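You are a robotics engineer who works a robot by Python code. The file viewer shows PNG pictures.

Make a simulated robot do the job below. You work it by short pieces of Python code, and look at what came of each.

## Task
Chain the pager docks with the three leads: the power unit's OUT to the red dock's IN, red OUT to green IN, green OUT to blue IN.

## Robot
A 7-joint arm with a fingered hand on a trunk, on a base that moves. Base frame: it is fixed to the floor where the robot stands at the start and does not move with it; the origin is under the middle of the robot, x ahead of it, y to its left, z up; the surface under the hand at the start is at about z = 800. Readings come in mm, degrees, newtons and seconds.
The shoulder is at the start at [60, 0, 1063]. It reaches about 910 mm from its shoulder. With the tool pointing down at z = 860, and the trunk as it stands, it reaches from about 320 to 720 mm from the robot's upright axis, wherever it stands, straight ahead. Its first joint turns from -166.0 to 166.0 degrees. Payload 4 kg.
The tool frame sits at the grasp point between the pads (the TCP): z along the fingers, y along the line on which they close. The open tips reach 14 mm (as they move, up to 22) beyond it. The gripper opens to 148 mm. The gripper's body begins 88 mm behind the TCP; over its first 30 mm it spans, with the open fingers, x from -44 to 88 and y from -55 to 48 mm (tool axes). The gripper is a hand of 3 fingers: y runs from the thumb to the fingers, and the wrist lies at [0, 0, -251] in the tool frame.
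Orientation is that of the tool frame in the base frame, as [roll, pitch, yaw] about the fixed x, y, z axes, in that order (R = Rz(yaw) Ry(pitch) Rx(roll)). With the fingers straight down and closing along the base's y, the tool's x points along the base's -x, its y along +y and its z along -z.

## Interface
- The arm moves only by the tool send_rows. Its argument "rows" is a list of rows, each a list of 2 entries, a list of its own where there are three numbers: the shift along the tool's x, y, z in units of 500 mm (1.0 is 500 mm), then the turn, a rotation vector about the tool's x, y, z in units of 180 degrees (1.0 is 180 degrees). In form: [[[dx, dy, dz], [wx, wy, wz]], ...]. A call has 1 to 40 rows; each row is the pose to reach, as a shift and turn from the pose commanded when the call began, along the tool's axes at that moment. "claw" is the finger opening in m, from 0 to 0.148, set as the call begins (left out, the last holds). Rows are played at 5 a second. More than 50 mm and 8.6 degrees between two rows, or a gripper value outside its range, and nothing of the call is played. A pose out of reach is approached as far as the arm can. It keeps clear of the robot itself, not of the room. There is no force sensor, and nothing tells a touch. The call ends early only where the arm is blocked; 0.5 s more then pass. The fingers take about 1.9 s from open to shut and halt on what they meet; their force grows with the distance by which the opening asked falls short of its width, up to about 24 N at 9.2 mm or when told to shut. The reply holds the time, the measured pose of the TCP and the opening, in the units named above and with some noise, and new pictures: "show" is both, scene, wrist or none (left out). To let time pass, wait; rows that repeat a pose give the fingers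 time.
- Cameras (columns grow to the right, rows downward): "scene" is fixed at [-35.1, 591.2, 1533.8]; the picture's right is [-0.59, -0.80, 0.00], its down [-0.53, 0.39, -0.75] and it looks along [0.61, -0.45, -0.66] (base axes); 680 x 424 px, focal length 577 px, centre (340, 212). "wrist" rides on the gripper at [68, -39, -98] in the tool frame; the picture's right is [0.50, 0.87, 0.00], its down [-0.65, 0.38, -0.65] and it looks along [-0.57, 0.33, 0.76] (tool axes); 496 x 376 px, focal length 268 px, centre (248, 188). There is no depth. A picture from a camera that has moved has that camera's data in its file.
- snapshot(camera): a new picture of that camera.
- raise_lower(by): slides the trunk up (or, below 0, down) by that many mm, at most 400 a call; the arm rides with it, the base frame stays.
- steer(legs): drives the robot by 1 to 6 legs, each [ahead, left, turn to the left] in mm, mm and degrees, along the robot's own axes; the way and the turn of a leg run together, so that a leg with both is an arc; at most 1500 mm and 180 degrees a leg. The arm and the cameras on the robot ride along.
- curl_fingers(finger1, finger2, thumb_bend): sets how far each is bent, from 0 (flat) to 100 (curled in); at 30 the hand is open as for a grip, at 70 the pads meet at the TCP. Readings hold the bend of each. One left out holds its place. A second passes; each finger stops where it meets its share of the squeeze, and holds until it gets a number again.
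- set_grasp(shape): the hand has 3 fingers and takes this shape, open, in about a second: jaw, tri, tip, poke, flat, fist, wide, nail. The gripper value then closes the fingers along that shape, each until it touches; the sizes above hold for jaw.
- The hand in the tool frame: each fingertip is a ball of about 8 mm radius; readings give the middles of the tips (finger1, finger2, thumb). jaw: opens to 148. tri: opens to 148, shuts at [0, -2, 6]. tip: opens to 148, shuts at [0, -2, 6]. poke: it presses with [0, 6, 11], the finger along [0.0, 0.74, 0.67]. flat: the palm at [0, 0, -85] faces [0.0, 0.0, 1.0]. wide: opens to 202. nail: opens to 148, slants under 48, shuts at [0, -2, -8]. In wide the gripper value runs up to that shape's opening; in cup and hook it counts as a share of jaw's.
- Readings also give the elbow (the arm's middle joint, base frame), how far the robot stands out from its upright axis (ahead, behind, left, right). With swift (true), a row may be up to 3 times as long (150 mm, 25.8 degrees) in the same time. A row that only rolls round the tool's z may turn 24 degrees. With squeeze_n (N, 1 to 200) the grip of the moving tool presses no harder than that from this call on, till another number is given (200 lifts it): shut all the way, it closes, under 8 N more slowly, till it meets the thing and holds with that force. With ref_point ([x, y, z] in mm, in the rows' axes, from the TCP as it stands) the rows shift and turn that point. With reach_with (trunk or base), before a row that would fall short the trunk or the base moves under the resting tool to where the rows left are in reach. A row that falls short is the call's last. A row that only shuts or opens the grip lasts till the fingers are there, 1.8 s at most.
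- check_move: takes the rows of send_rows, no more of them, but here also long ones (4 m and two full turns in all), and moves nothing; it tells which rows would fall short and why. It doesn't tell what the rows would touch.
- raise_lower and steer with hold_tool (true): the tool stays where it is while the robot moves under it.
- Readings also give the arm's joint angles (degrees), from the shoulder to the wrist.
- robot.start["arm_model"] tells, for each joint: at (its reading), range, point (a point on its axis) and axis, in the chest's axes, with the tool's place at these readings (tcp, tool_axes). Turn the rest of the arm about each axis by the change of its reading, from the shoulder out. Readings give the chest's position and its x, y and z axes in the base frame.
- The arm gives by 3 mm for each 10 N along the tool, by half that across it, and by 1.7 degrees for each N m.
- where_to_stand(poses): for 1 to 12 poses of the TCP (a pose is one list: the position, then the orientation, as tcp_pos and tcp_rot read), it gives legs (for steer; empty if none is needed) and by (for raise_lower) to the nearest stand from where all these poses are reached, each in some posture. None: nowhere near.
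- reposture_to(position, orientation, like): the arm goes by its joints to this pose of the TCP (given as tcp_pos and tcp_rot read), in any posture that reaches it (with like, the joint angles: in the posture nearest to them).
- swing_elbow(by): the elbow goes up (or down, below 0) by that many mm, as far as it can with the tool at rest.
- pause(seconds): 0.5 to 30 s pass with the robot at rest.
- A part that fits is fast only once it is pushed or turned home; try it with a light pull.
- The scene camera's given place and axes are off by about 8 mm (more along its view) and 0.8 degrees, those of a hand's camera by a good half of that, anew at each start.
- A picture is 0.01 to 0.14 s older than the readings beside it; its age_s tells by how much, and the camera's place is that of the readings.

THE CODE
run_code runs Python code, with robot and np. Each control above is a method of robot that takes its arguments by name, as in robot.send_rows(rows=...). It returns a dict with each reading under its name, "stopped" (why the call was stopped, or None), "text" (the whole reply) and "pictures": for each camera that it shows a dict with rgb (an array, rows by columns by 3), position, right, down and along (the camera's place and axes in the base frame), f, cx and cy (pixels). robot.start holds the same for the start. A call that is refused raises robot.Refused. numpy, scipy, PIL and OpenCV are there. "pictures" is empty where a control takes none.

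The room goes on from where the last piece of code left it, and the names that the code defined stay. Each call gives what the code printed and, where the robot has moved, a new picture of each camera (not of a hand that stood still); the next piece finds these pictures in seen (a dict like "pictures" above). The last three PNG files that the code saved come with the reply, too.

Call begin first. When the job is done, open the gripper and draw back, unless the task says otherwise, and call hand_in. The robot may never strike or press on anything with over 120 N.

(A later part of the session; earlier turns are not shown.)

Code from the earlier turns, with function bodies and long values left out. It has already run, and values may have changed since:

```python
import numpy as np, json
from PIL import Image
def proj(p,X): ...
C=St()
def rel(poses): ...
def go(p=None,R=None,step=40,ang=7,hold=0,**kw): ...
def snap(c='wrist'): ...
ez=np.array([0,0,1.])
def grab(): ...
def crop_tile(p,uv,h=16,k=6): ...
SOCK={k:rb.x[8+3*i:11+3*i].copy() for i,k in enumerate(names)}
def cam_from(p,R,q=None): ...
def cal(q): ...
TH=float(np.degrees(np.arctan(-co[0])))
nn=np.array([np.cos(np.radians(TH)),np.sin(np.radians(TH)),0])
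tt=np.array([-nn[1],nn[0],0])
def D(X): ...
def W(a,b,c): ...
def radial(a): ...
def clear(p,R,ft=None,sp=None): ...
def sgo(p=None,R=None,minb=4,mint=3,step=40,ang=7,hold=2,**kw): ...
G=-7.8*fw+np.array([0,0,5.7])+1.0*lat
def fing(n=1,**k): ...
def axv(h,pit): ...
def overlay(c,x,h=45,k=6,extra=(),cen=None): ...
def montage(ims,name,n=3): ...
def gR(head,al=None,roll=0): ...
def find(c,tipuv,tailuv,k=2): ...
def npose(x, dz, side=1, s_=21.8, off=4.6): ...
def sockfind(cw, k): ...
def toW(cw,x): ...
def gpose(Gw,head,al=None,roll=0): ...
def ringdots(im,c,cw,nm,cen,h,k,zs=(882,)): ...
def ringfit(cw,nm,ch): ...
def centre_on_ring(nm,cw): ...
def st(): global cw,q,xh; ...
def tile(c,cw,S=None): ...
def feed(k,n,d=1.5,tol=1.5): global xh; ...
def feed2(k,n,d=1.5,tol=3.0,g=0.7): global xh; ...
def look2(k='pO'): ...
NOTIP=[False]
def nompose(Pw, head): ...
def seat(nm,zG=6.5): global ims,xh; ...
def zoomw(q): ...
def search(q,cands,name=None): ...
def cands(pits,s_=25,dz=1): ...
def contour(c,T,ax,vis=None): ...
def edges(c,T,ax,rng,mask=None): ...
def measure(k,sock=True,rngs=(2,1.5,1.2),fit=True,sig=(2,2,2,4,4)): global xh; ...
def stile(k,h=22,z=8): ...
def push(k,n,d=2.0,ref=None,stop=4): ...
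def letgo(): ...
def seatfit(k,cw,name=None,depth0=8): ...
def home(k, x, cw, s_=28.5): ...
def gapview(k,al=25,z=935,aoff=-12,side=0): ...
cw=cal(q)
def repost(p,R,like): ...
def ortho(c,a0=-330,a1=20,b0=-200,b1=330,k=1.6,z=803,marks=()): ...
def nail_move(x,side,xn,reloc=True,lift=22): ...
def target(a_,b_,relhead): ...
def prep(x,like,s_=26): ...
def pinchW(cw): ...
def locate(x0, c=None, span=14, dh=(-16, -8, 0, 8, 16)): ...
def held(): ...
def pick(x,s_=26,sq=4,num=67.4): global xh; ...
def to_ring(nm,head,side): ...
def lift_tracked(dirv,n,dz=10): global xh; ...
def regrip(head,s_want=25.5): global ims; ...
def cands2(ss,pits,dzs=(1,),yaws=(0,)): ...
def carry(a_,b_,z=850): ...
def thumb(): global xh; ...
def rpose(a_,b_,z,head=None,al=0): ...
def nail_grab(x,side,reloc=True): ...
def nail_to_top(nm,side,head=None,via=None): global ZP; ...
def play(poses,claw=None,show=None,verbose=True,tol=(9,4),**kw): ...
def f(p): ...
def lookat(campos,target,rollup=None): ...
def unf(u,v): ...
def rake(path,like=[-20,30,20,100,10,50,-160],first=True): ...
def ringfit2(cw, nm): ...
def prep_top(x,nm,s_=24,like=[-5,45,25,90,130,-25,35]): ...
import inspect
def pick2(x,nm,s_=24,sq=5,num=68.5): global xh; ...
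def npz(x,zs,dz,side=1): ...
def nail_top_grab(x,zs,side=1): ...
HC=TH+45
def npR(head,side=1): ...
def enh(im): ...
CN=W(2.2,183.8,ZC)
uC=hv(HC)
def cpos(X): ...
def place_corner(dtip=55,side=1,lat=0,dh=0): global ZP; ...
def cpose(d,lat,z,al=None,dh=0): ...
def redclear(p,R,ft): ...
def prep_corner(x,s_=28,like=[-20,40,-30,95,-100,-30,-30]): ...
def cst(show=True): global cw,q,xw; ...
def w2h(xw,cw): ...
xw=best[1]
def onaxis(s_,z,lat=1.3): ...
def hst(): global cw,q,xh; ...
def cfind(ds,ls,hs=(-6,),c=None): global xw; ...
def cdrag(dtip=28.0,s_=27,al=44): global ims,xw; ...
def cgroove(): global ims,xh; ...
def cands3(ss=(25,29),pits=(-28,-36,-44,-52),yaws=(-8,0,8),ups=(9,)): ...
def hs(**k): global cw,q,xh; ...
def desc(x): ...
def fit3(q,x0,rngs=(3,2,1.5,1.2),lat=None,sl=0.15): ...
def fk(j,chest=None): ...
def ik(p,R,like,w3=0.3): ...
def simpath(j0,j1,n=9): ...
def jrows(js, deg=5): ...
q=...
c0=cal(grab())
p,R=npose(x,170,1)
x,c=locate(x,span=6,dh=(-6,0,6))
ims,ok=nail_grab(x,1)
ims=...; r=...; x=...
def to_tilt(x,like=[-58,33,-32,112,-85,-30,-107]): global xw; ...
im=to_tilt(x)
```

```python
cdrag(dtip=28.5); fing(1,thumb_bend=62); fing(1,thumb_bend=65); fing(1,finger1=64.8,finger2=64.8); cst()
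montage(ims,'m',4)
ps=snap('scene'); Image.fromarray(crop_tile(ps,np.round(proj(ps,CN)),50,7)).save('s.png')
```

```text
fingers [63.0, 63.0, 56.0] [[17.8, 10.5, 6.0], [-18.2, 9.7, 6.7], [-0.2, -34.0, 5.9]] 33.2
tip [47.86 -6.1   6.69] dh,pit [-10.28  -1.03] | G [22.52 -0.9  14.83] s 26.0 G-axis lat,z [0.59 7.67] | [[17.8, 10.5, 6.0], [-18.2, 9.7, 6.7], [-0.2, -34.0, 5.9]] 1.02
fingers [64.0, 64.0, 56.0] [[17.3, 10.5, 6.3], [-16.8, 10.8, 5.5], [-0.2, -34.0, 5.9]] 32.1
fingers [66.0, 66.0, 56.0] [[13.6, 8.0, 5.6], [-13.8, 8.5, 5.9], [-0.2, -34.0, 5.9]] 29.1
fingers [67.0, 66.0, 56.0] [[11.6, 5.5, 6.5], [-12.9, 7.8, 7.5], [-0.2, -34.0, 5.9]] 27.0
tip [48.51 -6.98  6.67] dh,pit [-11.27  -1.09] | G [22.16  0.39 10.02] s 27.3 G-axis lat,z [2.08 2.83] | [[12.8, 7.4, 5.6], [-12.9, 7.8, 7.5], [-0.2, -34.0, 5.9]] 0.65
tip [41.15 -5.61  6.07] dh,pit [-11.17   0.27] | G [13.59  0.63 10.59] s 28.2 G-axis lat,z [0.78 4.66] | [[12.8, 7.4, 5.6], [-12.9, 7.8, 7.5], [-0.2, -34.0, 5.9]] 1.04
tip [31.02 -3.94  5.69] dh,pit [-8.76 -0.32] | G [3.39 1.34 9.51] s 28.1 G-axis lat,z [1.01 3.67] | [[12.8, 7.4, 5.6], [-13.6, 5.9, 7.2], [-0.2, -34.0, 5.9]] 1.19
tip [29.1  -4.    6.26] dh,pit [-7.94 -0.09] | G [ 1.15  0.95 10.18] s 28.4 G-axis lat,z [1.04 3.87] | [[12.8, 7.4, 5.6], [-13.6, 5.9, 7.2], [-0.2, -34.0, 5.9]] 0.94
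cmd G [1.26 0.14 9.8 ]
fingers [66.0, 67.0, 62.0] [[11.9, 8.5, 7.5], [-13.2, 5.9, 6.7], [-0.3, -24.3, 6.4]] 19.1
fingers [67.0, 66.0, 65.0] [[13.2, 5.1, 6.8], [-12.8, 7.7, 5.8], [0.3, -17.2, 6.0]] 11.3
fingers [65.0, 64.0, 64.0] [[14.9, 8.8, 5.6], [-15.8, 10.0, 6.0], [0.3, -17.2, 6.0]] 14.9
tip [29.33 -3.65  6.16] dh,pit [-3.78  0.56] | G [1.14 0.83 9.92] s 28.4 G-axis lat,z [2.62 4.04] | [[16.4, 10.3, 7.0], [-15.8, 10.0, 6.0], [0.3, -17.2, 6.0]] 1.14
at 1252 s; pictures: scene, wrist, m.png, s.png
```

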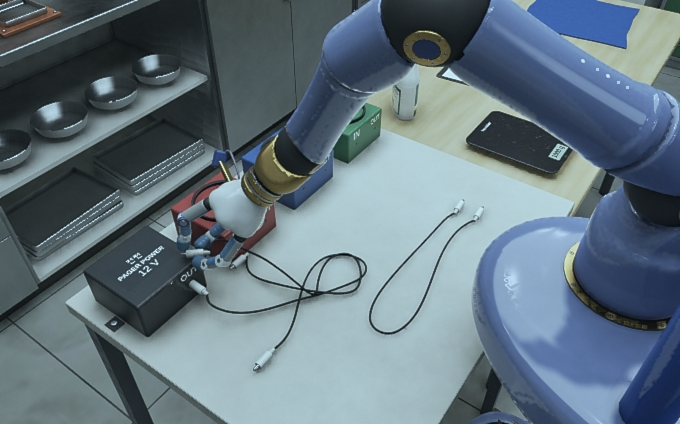

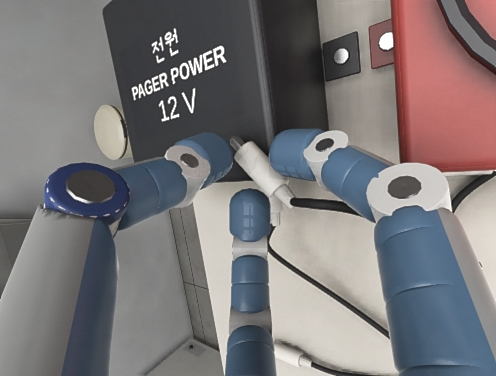

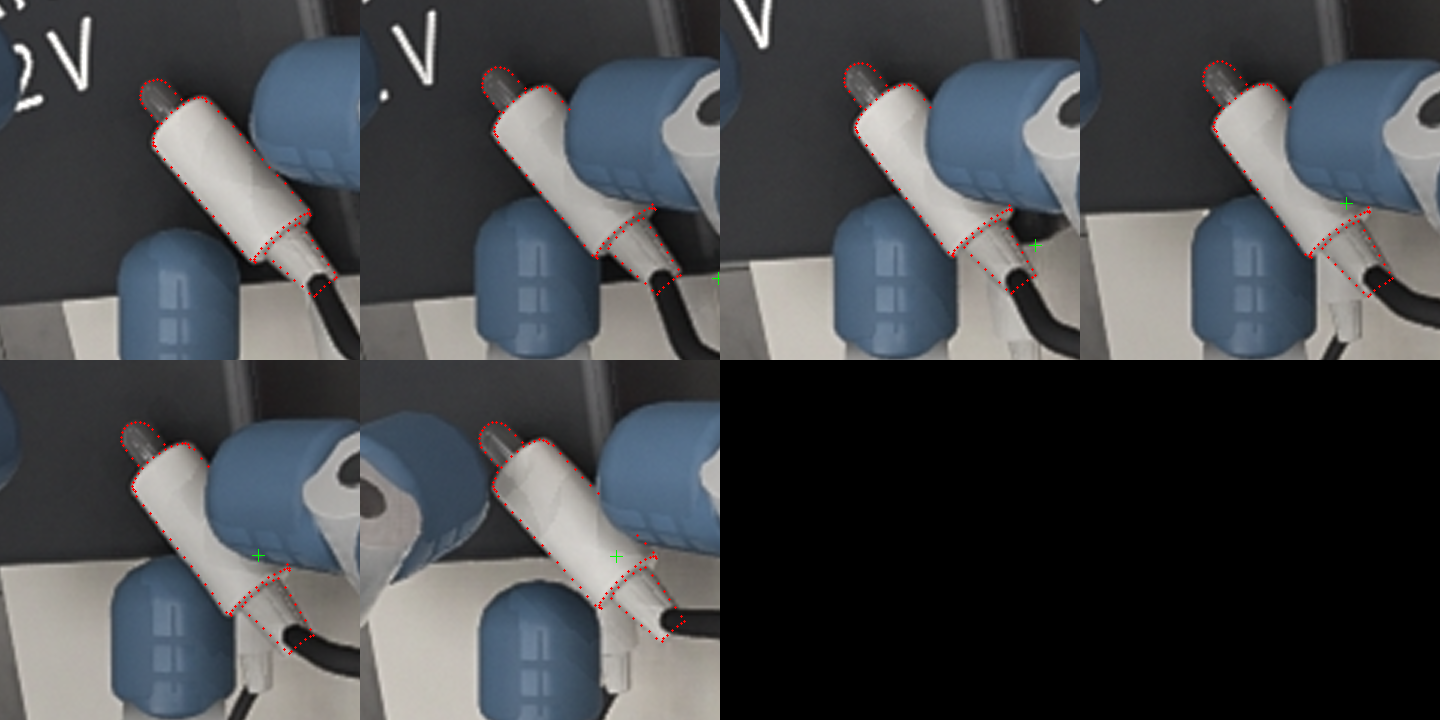

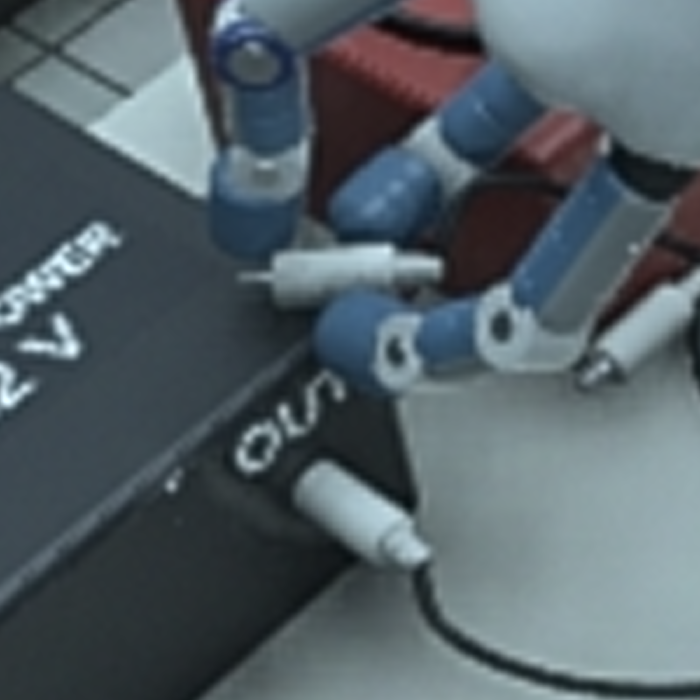

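```python
ims=[]; al=40
fing(1,finger1=64.3,finger2=64.3,thumb_bend=62.5)
hd=HC-4; s_=31.0
go(*gpose(onaxis(s_,6,.6),hd,al),step=2,ang=2,hold=1,verbose=False); cst()
go(*gpose(onaxis(s_,1.0,.6),hd,al),step=2,ang=2,hold=1,verbose=False,squeeze_n=4); cst(); xh=w2h(xw,cw)
for b in (65.5,66.5,67.2): fing(1,finger1=b,finger2=b)
hst()
montage(ims,'m',3)
ps=snap('scene'); Image.fromarray(crop_tile(ps,np.round(proj(ps,CN)),50,7)).save('s.png')
```

```text
fingers [64.0, 64.0, 62.0] [[16.4, 10.3, 7.0], [-15.8, 10.0, 6.0], [0.3, -21.9, 5.8]] 20.6
tip [28.45 -3.24  6.24] dh,pit [-3.26 -0.33] | G [-2.55 -0.19  7.11] s 31.1 G-axis lat,z [1.28 0.7 ] | [[16.4, 10.3, 7.0], [-15.8, 10.0, 6.0], [0.3, -21.9, 5.8]] 0.8
tip [28.42 -4.16  6.05] dh,pit [-2.91 -1.21] | G [-3.26 -0.39  1.64] s 31.7 G-axis lat,z [ 2.16 -5.08] | [[16.4, 10.3, 7.0], [-15.8, 10.0, 6.0], [0.3, -21.9, 5.8]] 0.64
fingers [65.0, 65.0, 62.0] [[14.9, 8.7, 5.8], [-14.8, 9.7, 6.3], [0.3, -21.9, 5.8]] 19.4
fingers [66.0, 66.0, 62.0] [[12.6, 8.4, 6.1], [-13.3, 8.5, 6.4], [0.3, -21.9, 5.8]] 17.7
fingers [67.0, 67.0, 61.0] [[12.0, 6.5, 5.9], [-12.0, 7.7, 6.0], [-0.7, -23.6, 6.3]] 17.4
s 31.4 off lat -2.9 up 6.1 yaw -0.1 pitch -4.4 | tip [28.09 -5.43  6.48] G [-3.32 -0.36  1.74] [[12.0, 6.5, 5.9], [-12.1, 7.5, 6.4], [-0.7, -23.6, 6.3]] 0.73
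at 1259 s; pictures: scene, wrist, m.png, s.png
```

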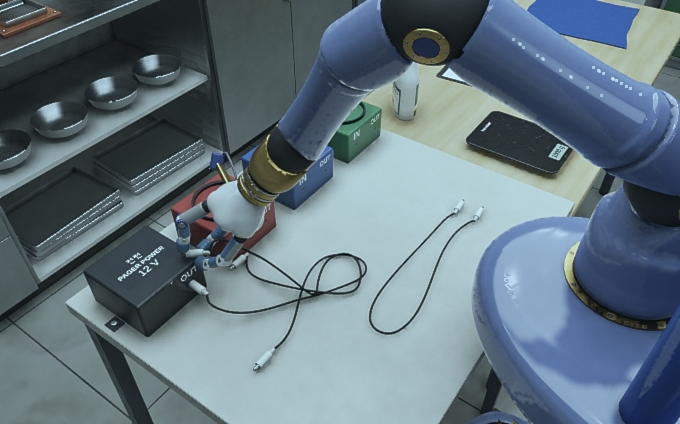

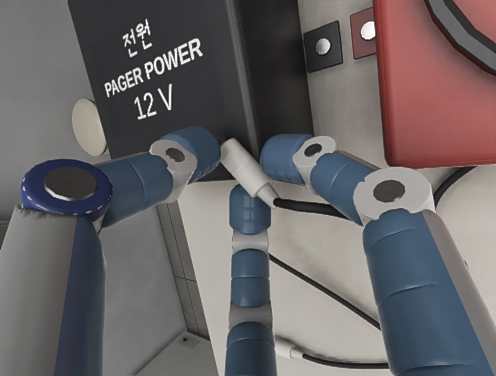

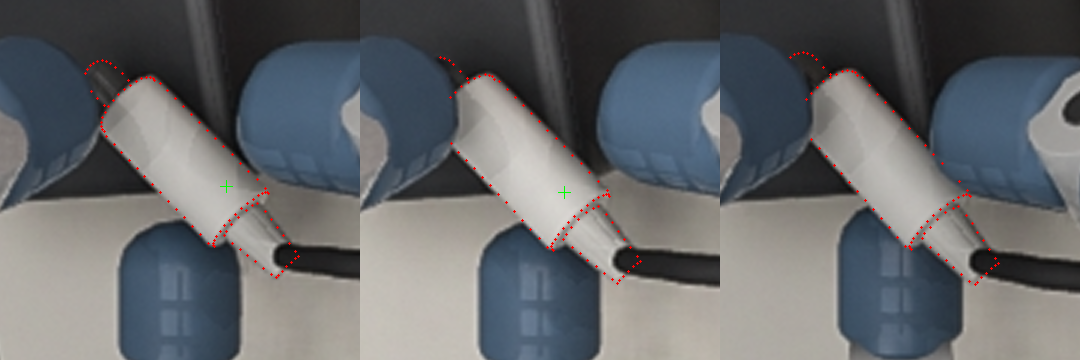

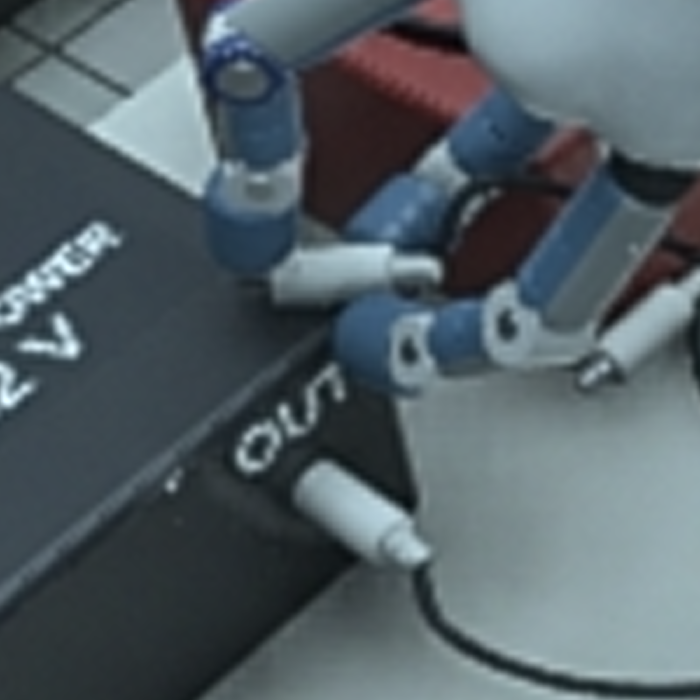

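```python
ims=[]
go(C.p+[0,0,3.5],step=1,hold=1,verbose=False); xh[2]-=2.5; xh[4]-=9; hst()
go(C.p+[0,0,3.5],step=1,hold=1,verbose=False,squeeze_n=3); xh[2]-=3; xh[4]-=9; hst()
fing(1,thumb_bend=64.5); fing(1,thumb_bend=66); hst(); fing(1,thumb_bend=67); hst()
montage(ims,'m',4)
```

```text
s 32.3 off lat -1.6 up 4.5 yaw -2.0 pitch -7.4 | tip [29.87 -5.46  6.71] G [-2.34 -0.5   5.3 ] [[12.0, 6.5, 5.9], [-12.1, 7.5, 6.4], [-0.7, -23.6, 6.3]] 0.71
s 30.3 off lat -3.1 up 8.0 yaw -0.3 pitch -23.6 | tip [28.34 -5.36  4.28] G [-2.44  0.02  8.08] [[12.9, 5.8, 6.1], [-11.7, 6.8, 6.1], [-0.7, -23.6, 6.3]] 0.87
fingers [67.0, 68.0, 65.0] [[12.9, 5.8, 6.1], [-11.5, 4.8, 6.4], [-0.6, -19.5, 7.3]] 13.0
fingers [67.0, 67.0, 66.0] [[11.3, 6.5, 6.6], [-12.8, 6.4, 5.7], [-0.3, -16.1, 7.4]] 11.3
s 31.0 off lat -2.3 up 7.3 yaw -1.6 pitch -24.6 | tip [28.59 -5.23  2.9 ] G [-2.46 -0.05  8.08] [[11.3, 6.5, 6.6], [-12.8, 6.4, 5.7], [-0.3, -16.1, 7.4]] 0.79
fingers [66.0, 67.0, 67.0] [[13.3, 6.7, 5.6], [-12.8, 6.4, 5.7], [-0.2, -13.2, 5.6]] 8.9
s 32.0 off lat -0.7 up 4.1 yaw -1.8 pitch -23.4 | tip [28.61 -3.8   0.3 ] G [-2.43 -0.05  8.18] [[12.6, 7.8, 6.3], [-12.8, 6.4, 5.7], [-0.2, -13.2, 5.6]] 0.81
at 1266 s; pictures: scene, wrist, m.png
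```

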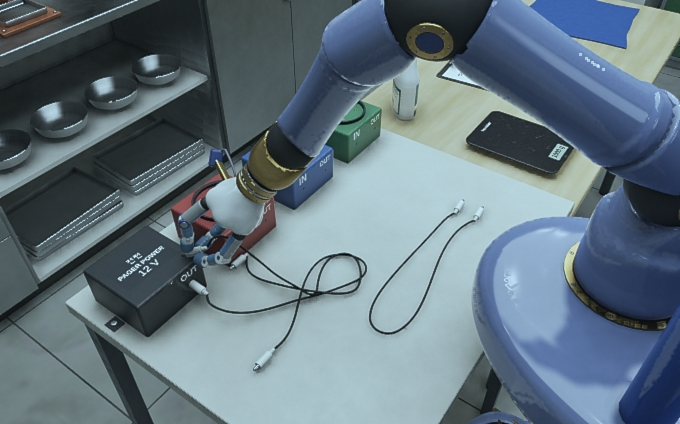

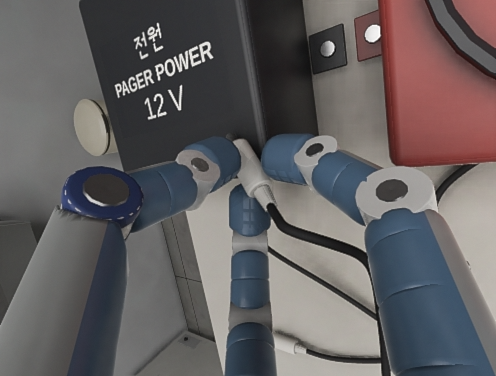

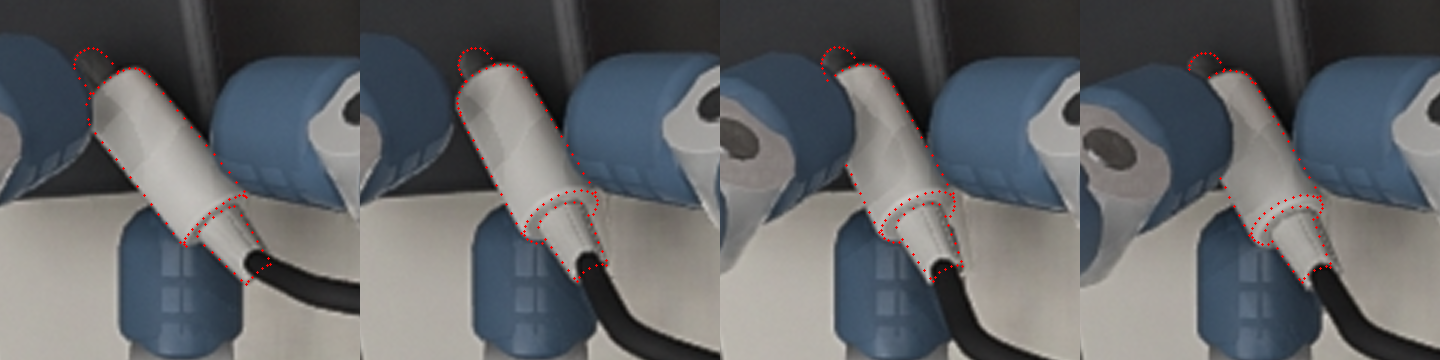

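```python
ims=[]
def hs3(n=1):
    global xh,q,cw
    q=grab(); cw=cal(q); best=None
    for dp in (0,-7,-14) if n>1 else (0,):
        for ds in (0,-3) if n>1 else (0,):
            s_,la,up=desc(xh); p_=xh[4]+dp; x0=np.array([*(gR(0)@G+axv(0,p_+90)*(up+abs(dp)*.15)+[0,la,0]+axv(xh[3],p_)*(s_+ds)),xh[3],p_])
            y,c,sc=fit3(q,x0,rngs=(4,3,2,1.5,1.2))
            if best is None or sc>best[0]: best=(sc,y,c)
    sc,xh,c=best; print('score %.0f s %.1f lat %.1f up %.1f yaw %.1f pitch %.1f'%(sc,*desc(xh),xh[3],xh[4]),q['r']['fingertips']); ims.append(overlay(c,xh,h=45,k=4,cen=(250,175)))
fing(1,finger1=67.8,finger2=67.8); hs3(2)
go(C.p+[0,0,6],step=1.5,hold=1,verbose=False); hs3(2)
go(C.p+[0,0,3]+uC*20,step=4,hold=1,verbose=False); hs3(2)
ft=np.array(q['r']['fingertips'])
if ft[2,1]<-10.5:
    go(claw=0.0,squeeze_n=5,hold=3,verbose=False); hs3(2)
montage(ims,'m',4)
```

```text
fingers [67.0, 67.0, 67.0] [[12.6, 7.8, 6.3], [-12.0, 8.0, 6.0], [-0.2, -13.2, 5.6]] 8.8
score 82 s 31.2 lat -0.6 up 4.0 yaw -2.1 pitch -24.9 [[12.6, 7.8, 6.3], [-12.0, 8.0, 6.0], [-0.2, -13.2, 4.5]]
score 70 s 31.7 lat -1.0 up 6.2 yaw -2.4 pitch -40.3 [[12.8, 6.3, 6.0], [-11.1, 7.0, 6.2], [0.1, -13.3, 5.9]]
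score 56 s 32.1 lat -0.7 up 6.9 yaw 0.5 pitch -48.9 [[12.5, 6.6, 6.0], [-12.2, 4.8, 5.8], [0.1, -14.1, 7.2]]
score 57 s 31.4 lat -0.6 up 5.5 yaw 0.4 pitch -47.1 [[12.1, 5.8, 6.1], [-11.4, 4.2, 5.4], [-0.3, -10.6, 6.0]]
at 1274 s; pictures: scene, wrist, m.png
```

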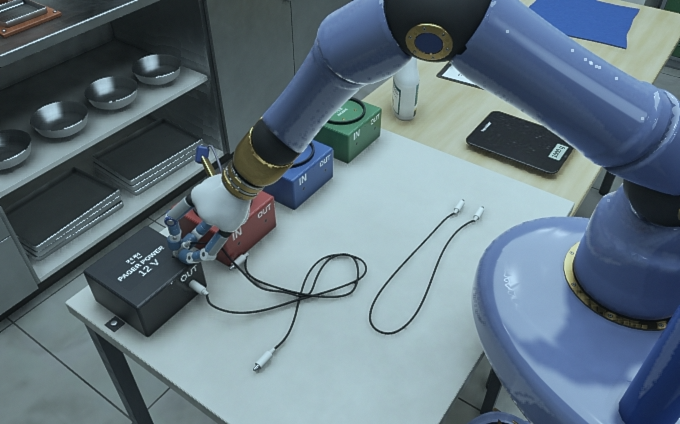

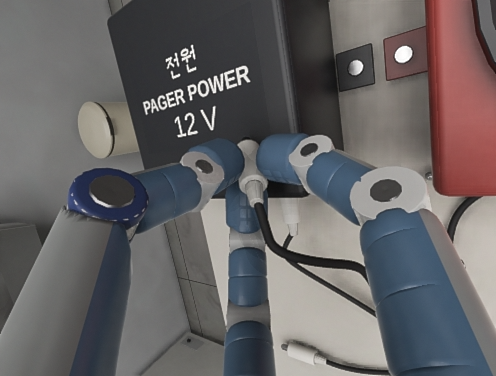

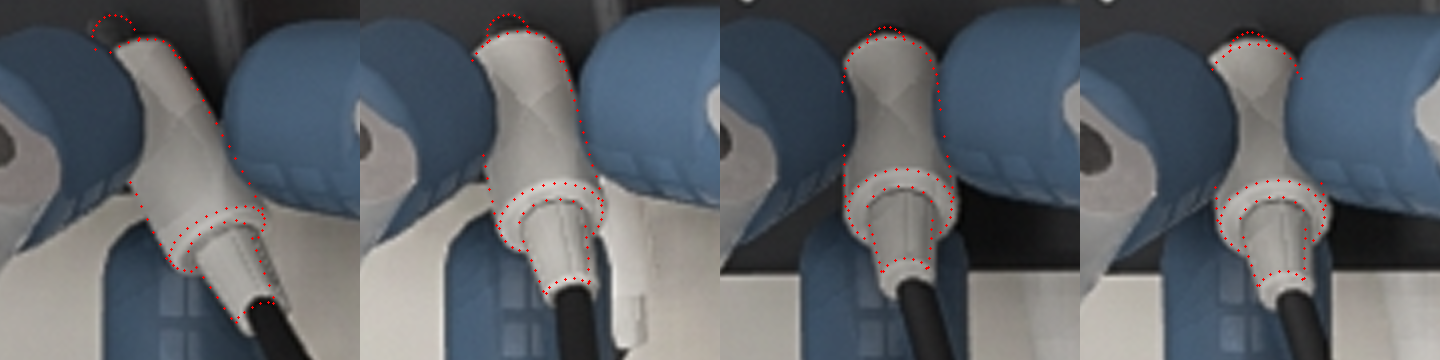

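```python
def spheres(ft=None):
    ft=np.array(C.last['fingertips'] if ft is None else ft); out=[]
    for tip,ang in zip(ft,(30,150,270)):
        e=radial(ang); r=tip@e; Z=np.array([0,0,1.]); base=37*e-88*Z
        if r<45:
            mid=(50+0.35*(r-17))*e-38*Z; dis=((r+19)*e-8*Z) if ang!=270 else ((r+12)*e-12*Z)
        else:
            v=tip-base; mid=base+v*.5+e*4; dis=base+v*.8+e*3
        for a,b,r0,r1 in[(base,mid,12,13),(mid,dis,13,11),(dis,tip,11,9)]:
            for s_ in np.linspace(0,1,5): out.append((a+(b-a)*s_,r0+(r1-r0)*s_,'f%d'%ang))
    out+=[(np.array([0,0,-92.]),48,'palm'),(np.array([0,0,-122.]),50,'palm'),(np.array([0,0,-190.]),48,'wrist'),(np.array([0,0,-251.]),62,'wrist2'),(np.array([72,-42,-102.]),24,'cam')]
    return out
AH=80
def spose3(k,back,dz=0,db=0,al=None,S=None):
    al=AH if al is None else al; axt=gR(0).T@axv(*xh[3:]); a0=gR(0,al)@axt
    R=gR(TH-np.degrees(np.arctan2(a0[1],a0[0])),al); T=(SOCK[k] if S is None else S)-nn*back+tt*db+ez*dz
    return T-R@gR(0).T@xh[:3],R
for back in (60,20,-9): 
    p,R=spose3('rO',back); print(back,clear(p,R),ik(p,R,[-55,70,-30,120,10,-70,-150],w3=3))
w1=gpose(W(-35,170,915),HC-12,46); w2=gpose(W(-75,80,900),TH+5,66); w3=spose3('rO',50,dz=25); w4=spose3('rO',30)
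print(robot.check_move(rows=rel([w1,w2,w3,w4,spose3('rO',-9,dz=-3)]))['text'][:600])
```

```text
60 ((np.float64(78.6), 'f270-box1'), (np.float64(11.5), 'palm')) (array([ -81.,   87.,  -30.,  129.,   42.,  -79., -134.]), 0.0)
20 ((np.float64(38.6), 'f270-box1'), (np.float64(11.5), 'palm')) (array([ -73.,   84.,  -30.,  123.,   36.,  -79., -140.]), 0.0)
-9 ((np.float64(9.6), 'f270-box1'), (np.float64(11.5), 'palm')) (array([ -68.,   83.,  -30.,  119.,   33.,  -77., -144.]), 0.0)
every row is in reach
fingertips at the last pose, as now bent (base frame): [[635.0, 236.0, 834.0], [628.0, 258.0, 835.0], [634.0, 248.0, 850.0]]
at 1274 s; pictures: scene, wrist
```

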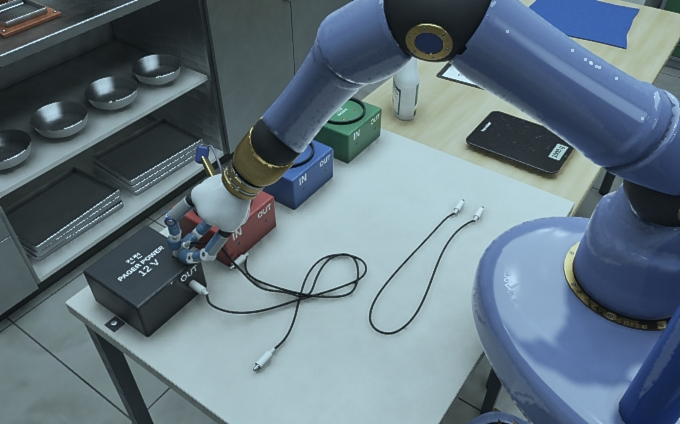

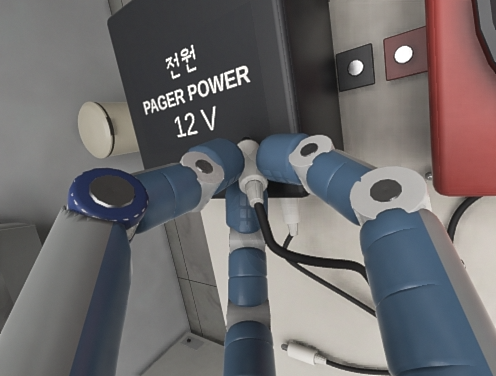

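```python
ims=[]
go(C.p+[0,0,10],step=10,verbose=False)
r=sgo(*w1,step=15,ang=4,hold=0,verbose=False); print(r['fingertips'])
r=sgo(*w2,step=18,ang=4,hold=0,verbose=False); print(r['fingertips'],r['joint angles'])
r=sgo(*w3,step=15,ang=4,hold=1); print(r['fingertips'],r['joint angles']); hs3(1)
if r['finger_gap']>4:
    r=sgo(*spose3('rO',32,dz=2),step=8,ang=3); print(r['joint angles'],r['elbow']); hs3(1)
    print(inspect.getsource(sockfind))
montage(ims,'m',2)
```

```text
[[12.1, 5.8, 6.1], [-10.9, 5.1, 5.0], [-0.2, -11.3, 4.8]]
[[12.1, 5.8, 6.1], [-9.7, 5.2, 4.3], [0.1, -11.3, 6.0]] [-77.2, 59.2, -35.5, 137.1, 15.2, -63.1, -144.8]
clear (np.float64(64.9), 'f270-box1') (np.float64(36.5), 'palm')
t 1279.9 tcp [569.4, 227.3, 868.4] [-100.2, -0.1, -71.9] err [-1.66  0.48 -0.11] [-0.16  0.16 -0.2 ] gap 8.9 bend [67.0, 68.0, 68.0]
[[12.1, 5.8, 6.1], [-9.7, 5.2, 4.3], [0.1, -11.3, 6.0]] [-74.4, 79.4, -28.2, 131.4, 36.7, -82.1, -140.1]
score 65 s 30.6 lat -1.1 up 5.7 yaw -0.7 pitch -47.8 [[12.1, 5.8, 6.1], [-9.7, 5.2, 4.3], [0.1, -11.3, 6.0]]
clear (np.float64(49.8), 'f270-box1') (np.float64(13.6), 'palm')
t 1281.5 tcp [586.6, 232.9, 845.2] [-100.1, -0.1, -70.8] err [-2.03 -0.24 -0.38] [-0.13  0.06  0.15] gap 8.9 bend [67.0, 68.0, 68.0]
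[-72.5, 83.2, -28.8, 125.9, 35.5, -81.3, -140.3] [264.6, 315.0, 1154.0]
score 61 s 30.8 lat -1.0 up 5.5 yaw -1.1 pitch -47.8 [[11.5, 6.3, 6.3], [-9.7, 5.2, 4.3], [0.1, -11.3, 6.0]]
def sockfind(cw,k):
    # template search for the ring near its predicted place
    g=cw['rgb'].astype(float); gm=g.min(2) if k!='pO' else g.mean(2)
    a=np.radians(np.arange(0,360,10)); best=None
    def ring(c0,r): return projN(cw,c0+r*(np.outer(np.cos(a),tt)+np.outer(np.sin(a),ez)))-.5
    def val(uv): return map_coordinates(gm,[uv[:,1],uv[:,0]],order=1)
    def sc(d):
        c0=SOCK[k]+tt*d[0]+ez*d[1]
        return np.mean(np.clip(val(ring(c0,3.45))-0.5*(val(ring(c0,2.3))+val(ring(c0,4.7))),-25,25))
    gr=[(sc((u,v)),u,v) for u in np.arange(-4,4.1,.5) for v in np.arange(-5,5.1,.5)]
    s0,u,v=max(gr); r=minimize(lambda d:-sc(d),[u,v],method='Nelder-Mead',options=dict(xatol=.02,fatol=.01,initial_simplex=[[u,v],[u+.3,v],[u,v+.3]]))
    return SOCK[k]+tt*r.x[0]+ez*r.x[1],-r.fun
at 1282 s; pictures: scene, wrist, m.png
```

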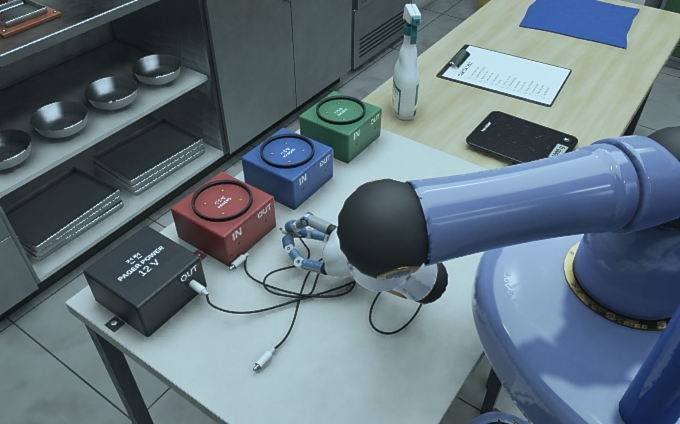

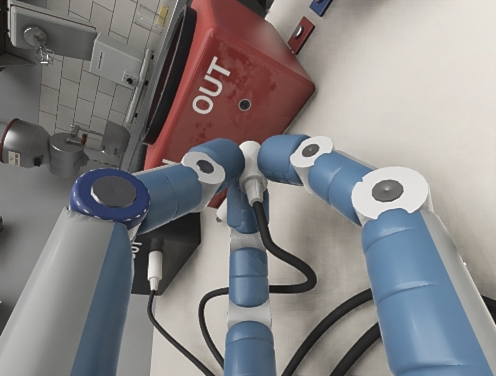

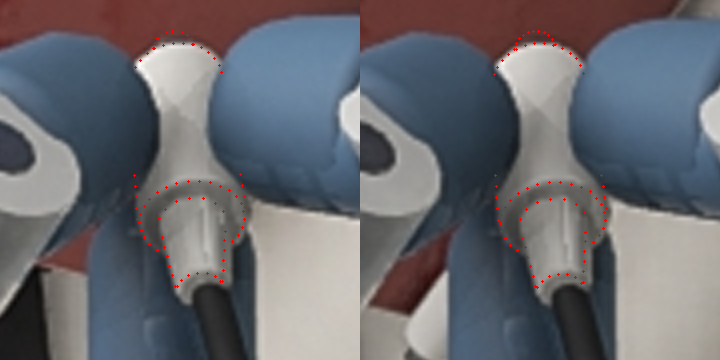

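```python
def measure3(k,sock=True,fit=True):
    global xh,q,cw
    q=grab(); c=cam_from(np.zeros(3),gR(0),q); cw=cal(q); sc2=0
    if fit: xh,c,sc2=fit3(q,xh,rngs=(2,1.5,1.2))
    sc=0; S1=SOCK[k]
    if sock:
        S1,sc=sockfind(cw,k); d=S1-cw['position']; d/=np.linalg.norm(d); S=cw['position']+d*((SOCK[k]-cw['position'])@d)
        if sc>6: C.Sfix=C.p+C.R@cw['tR'].T@(S-cw['tp'])
    d=C.p+C.R@gR(0).T@xh[:3]-C.Sfix; err=np.array([d@nn,d@tt,d[2]]); T,ax=toW(cw,xh)
    ang=np.array([np.degrees(np.arctan2(ax@tt,ax@nn)),np.degrees(np.arcsin(ax[2]))])
    print('tip-sock',err,'ang',ang,'| s,lat,up',np.round(desc(xh),1),xh[3:],round(sc2),'| Sfix',D(C.Sfix)-D(SOCK[k]),round(sc,1),'lag',np.round(D(cw['tp'])-D(C.p),1),q['r']['fingertips'])
    ims.append(overlay(c,xh,h=60,k=4,extra=[gR(0)@C.R.T@(C.Sfix-C.p)],cen=(248,150)))
    return err,ang
def shiftto(err,back,dz=0,**kw): return sgo(C.p+nn*(-back-err[0])-tt*err[1]-ez*(err[2]-dz),step=5,minb=-1,mint=2,verbose=False,hold=1,**kw)
ims=[]; k='rO'; C.Sfix=SOCK[k].copy()
err,ang=measure3(k); shiftto(err,20); err,ang=measure3(k); shiftto(err,13); err,ang=measure3(k); shiftto(err,8); err,ang=measure3(k)
montage(ims,'m',2)
```

```text
tip-sock [-34.24   2.18   1.47] ang [-0.52 -6.41] | s,lat,up [30.7 -1.   5.5] [ -1.6  -48.22] 59 | Sfix [ 2.3  -2.37  0.06] 25.0 lag [-2.1  1.3 -0.4] [[11.5, 6.3, 6.3], [-9.7, 5.2, 4.3], [0.1, -11.3, 6.0]]
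tip-sock [-19.41  -0.01  -0.18] ang [-0.43 -6.55] | s,lat,up [30.7 -1.   5.6] [ -1.52 -48.26] 67 | Sfix [ 1.72 -2.32  0.29] 25.0 lag [-1.7  1.9 -0.2] [[11.5, 6.3, 6.3], [-9.7, 5.2, 4.3], [0.1, -11.3, 6.0]]
tip-sock [-12.21  -0.93   0.44] ang [-0.35 -6.43] | s,lat,up [30.8 -0.9  5.6] [ -1.37 -48.2 ] 72 | Sfix [ 1.   -1.33 -0.07] 25.0 lag [-0.8  0.3 -0.3] [[11.5, 6.3, 6.3], [-9.7, 5.2, 4.3], [0.1, -11.3, 6.0]]
tip-sock [-8.6   0.48  0.37] ang [-0.59 -6.25] | s,lat,up [30.8 -1.   5.5] [ -1.75 -47.97] 68 | Sfix [ 1.56 -1.97 -0.45] 25.0 lag [-1.6  1.8  0.5] [[11.5, 6.3, 6.3], [-9.7, 5.2, 4.3], [0.1, -11.3, 6.0]]
at 1285 s; pictures: scene, wrist, m.png
```

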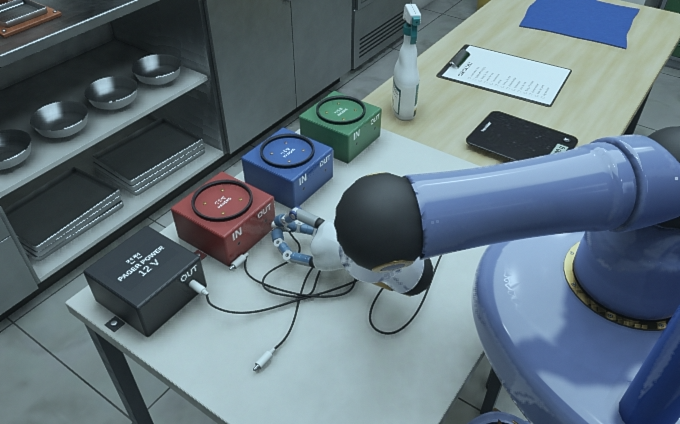

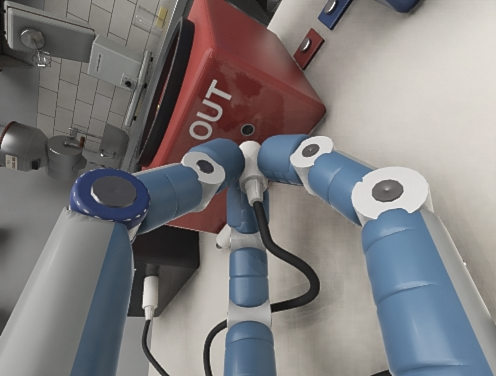

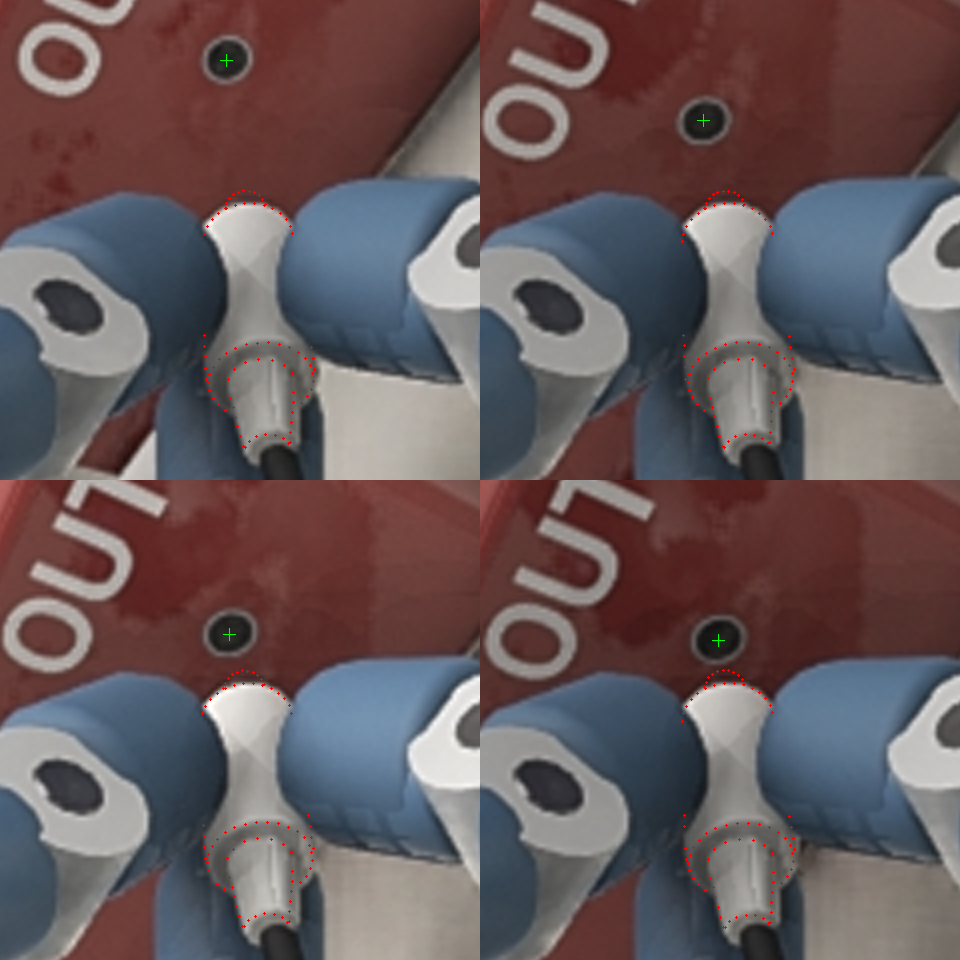

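```python
ims=[]
NOTIP[0]=True
shiftto(err,2.0,dz=0); err,ang=measure3(k,sock=False)
for i in range(3):
    go(C.p+nn*2-ez*(0.25 if i else 0),step=2,hold=1,verbose=False); err,ang=measure3(k,sock=False)
    if D(cw['tp'])[0]-D(C.p)[0]<-4.2: break
montage(ims,'m',2)
```

```text
tip-sock [-1.99  0.03  0.05] ang [-0.54 -6.11] | s,lat,up [30.8 -1.   5.5] [ -1.64 -47.91] 62 | Sfix [ 1.56 -1.97 -0.45] 0 lag [-0.5  1.1  1. ] [[11.5, 6.3, 6.3], [-9.7, 5.2, 4.3], [0.1, -11.3, 6.0]]
tip-sock [0.   0.01 0.03] ang [-0.5  -6.17] | s,lat,up [30.8 -1.   5.5] [ -1.7  -47.98] 63 | Sfix [ 1.56 -1.97 -0.45] 0 lag [-1.7  1.3  0.3] [[11.5, 6.3, 6.3], [-9.7, 5.2, 4.3], [0.1, -11.3, 6.0]]
tip-sock [ 1.95 -0.53  0.45] ang [-1.6 -4.7] | s,lat,up [30.8 -1.   5.4] [ -3.07 -46.52] 64 | Sfix [ 1.56 -1.97 -0.45] 0 lag [-1.8  1.  -0.2] [[11.5, 6.3, 6.3], [-9.7, 5.2, 4.3], [0.1, -11.3, 6.0]]
tip-sock [ 3.72 -1.    0.44] ang [-2.44 -4.23] | s,lat,up [30.7 -1.   5.4] [ -4.33 -45.96] 62 | Sfix [ 1.56 -1.97 -0.45] 0 lag [-2.   2.2 -0.5] [[11.5, 6.3, 6.3], [-9.7, 5.2, 4.3], [0.1, -11.3, 6.0]]
at 1289 s; pictures: scene, wrist, m.png
```

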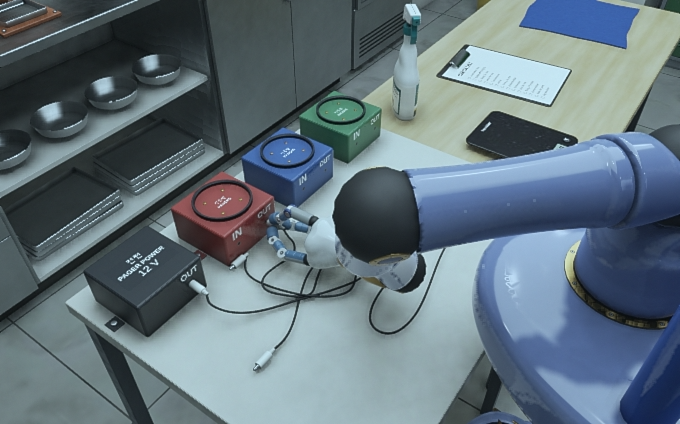

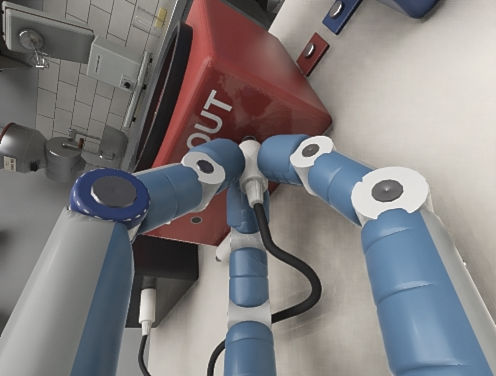

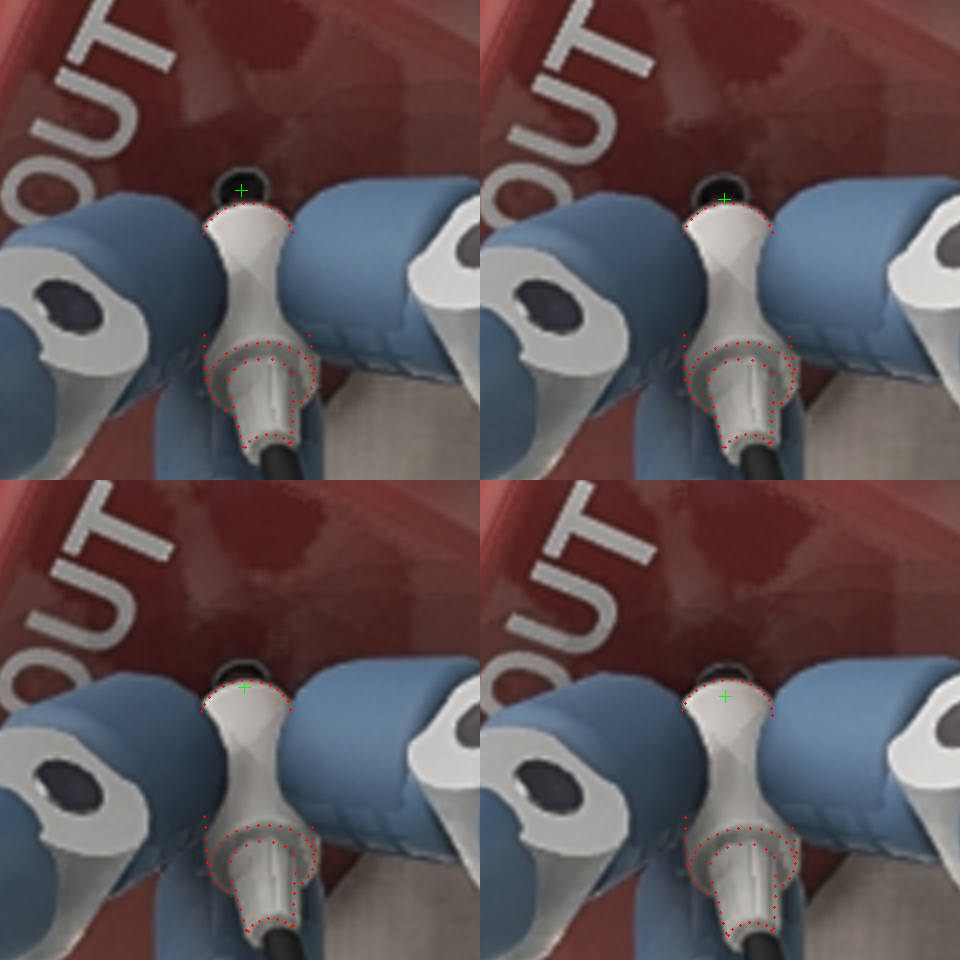

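```python
ims=[]
go(C.p+nn*1.5-tt*1.1-ez*1.8,step=1.5,hold=1,verbose=False); err,ang=measure3(k,sock=False)
go(C.p+tt*np.clip(ang[0]*.4,-1,1)+ez*np.clip(ang[1]*.4,-1,1),claw=0.0,squeeze_n=14,hold=2,verbose=False); err,ang=measure3(k,sock=False); s0=desc(xh)[0]
for i in range(4):
    go(C.p+nn*2,step=2,hold=1,verbose=False); err,ang=measure3(k,sock=False)
    if D(cw['tp'])[0]-D(C.p)[0]<-6.5 or desc(xh)[0]<s0-3: break
montage(ims,'m',3)
```

```text
tip-sock [ 5.13 -1.26 -0.19] ang [-0.87 -1.89] | s,lat,up [30.7 -0.9  5.3] [ -2.08 -43.81] 61 | Sfix [ 1.56 -1.97 -0.45] 0 lag [-2.5  2.2 -0.5] [[11.5, 6.3, 6.3], [-9.7, 5.2, 4.3], [0.1, -11.3, 6.0]]
tip-sock [ 5.03 -1.18 -0.31] ang [-0.43 -0.87] | s,lat,up [30.6 -0.8  5.5] [ -1.4 -42.9] 62 | Sfix [ 1.56 -1.97 -0.45] 0 lag [-2.   1.8 -0.3] [[11.3, 5.7, 4.9], [-9.6, 3.6, 5.4], [-0.6, -10.1, 5.0]]
tip-sock [ 6.89 -0.44 -0.76] ang [ 0.96 -1.61] | s,lat,up [30.4 -0.8  5.4] [  0.51 -43.54] 61 | Sfix [ 1.56 -1.97 -0.45] 0 lag [-3.2  1.2  0.3] [[11.3, 5.7, 4.9], [-9.6, 3.6, 5.4], [-0.6, -10.1, 5.0]]
tip-sock [ 8.75 -0.36 -0.24] ang [ 1.14 -0.54] | s,lat,up [30.4 -0.8  5.3] [  0.71 -42.46] 58 | Sfix [ 1.56 -1.97 -0.45] 0 lag [-4.4  0.9 -0.5] [[11.3, 5.7, 4.9], [-9.6, 3.6, 5.4], [-0.6, -10.1, 5.0]]
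tip-sock [10.21 -0.6  -0.76] ang [ 1.25 -1.72] | s,lat,up [29.7 -1.1  5.4] [  0.87 -43.63] 61 | Sfix [ 1.56 -1.97 -0.45] 0 lag [-4.8  1.4  0.5] [[11.3, 5.7, 4.9], [-8.4, 4.1, 4.0], [-0.6, -10.1, 5.0]]
tip-sock [12.08 -0.51 -1.2 ] ang [ 1.16 -2.05] | s,lat,up [29.6 -1.   5.1] [  0.91 -43.85] 58 | Sfix [ 1.56 -1.97 -0.45] 0 lag [-6.7  0.8  1.9] [[11.3, 5.7, 4.9], [-8.7, 4.9, 4.3], [-0.6, -10.1, 5.0]]
at 1295 s; pictures: scene, wrist, m.png
```

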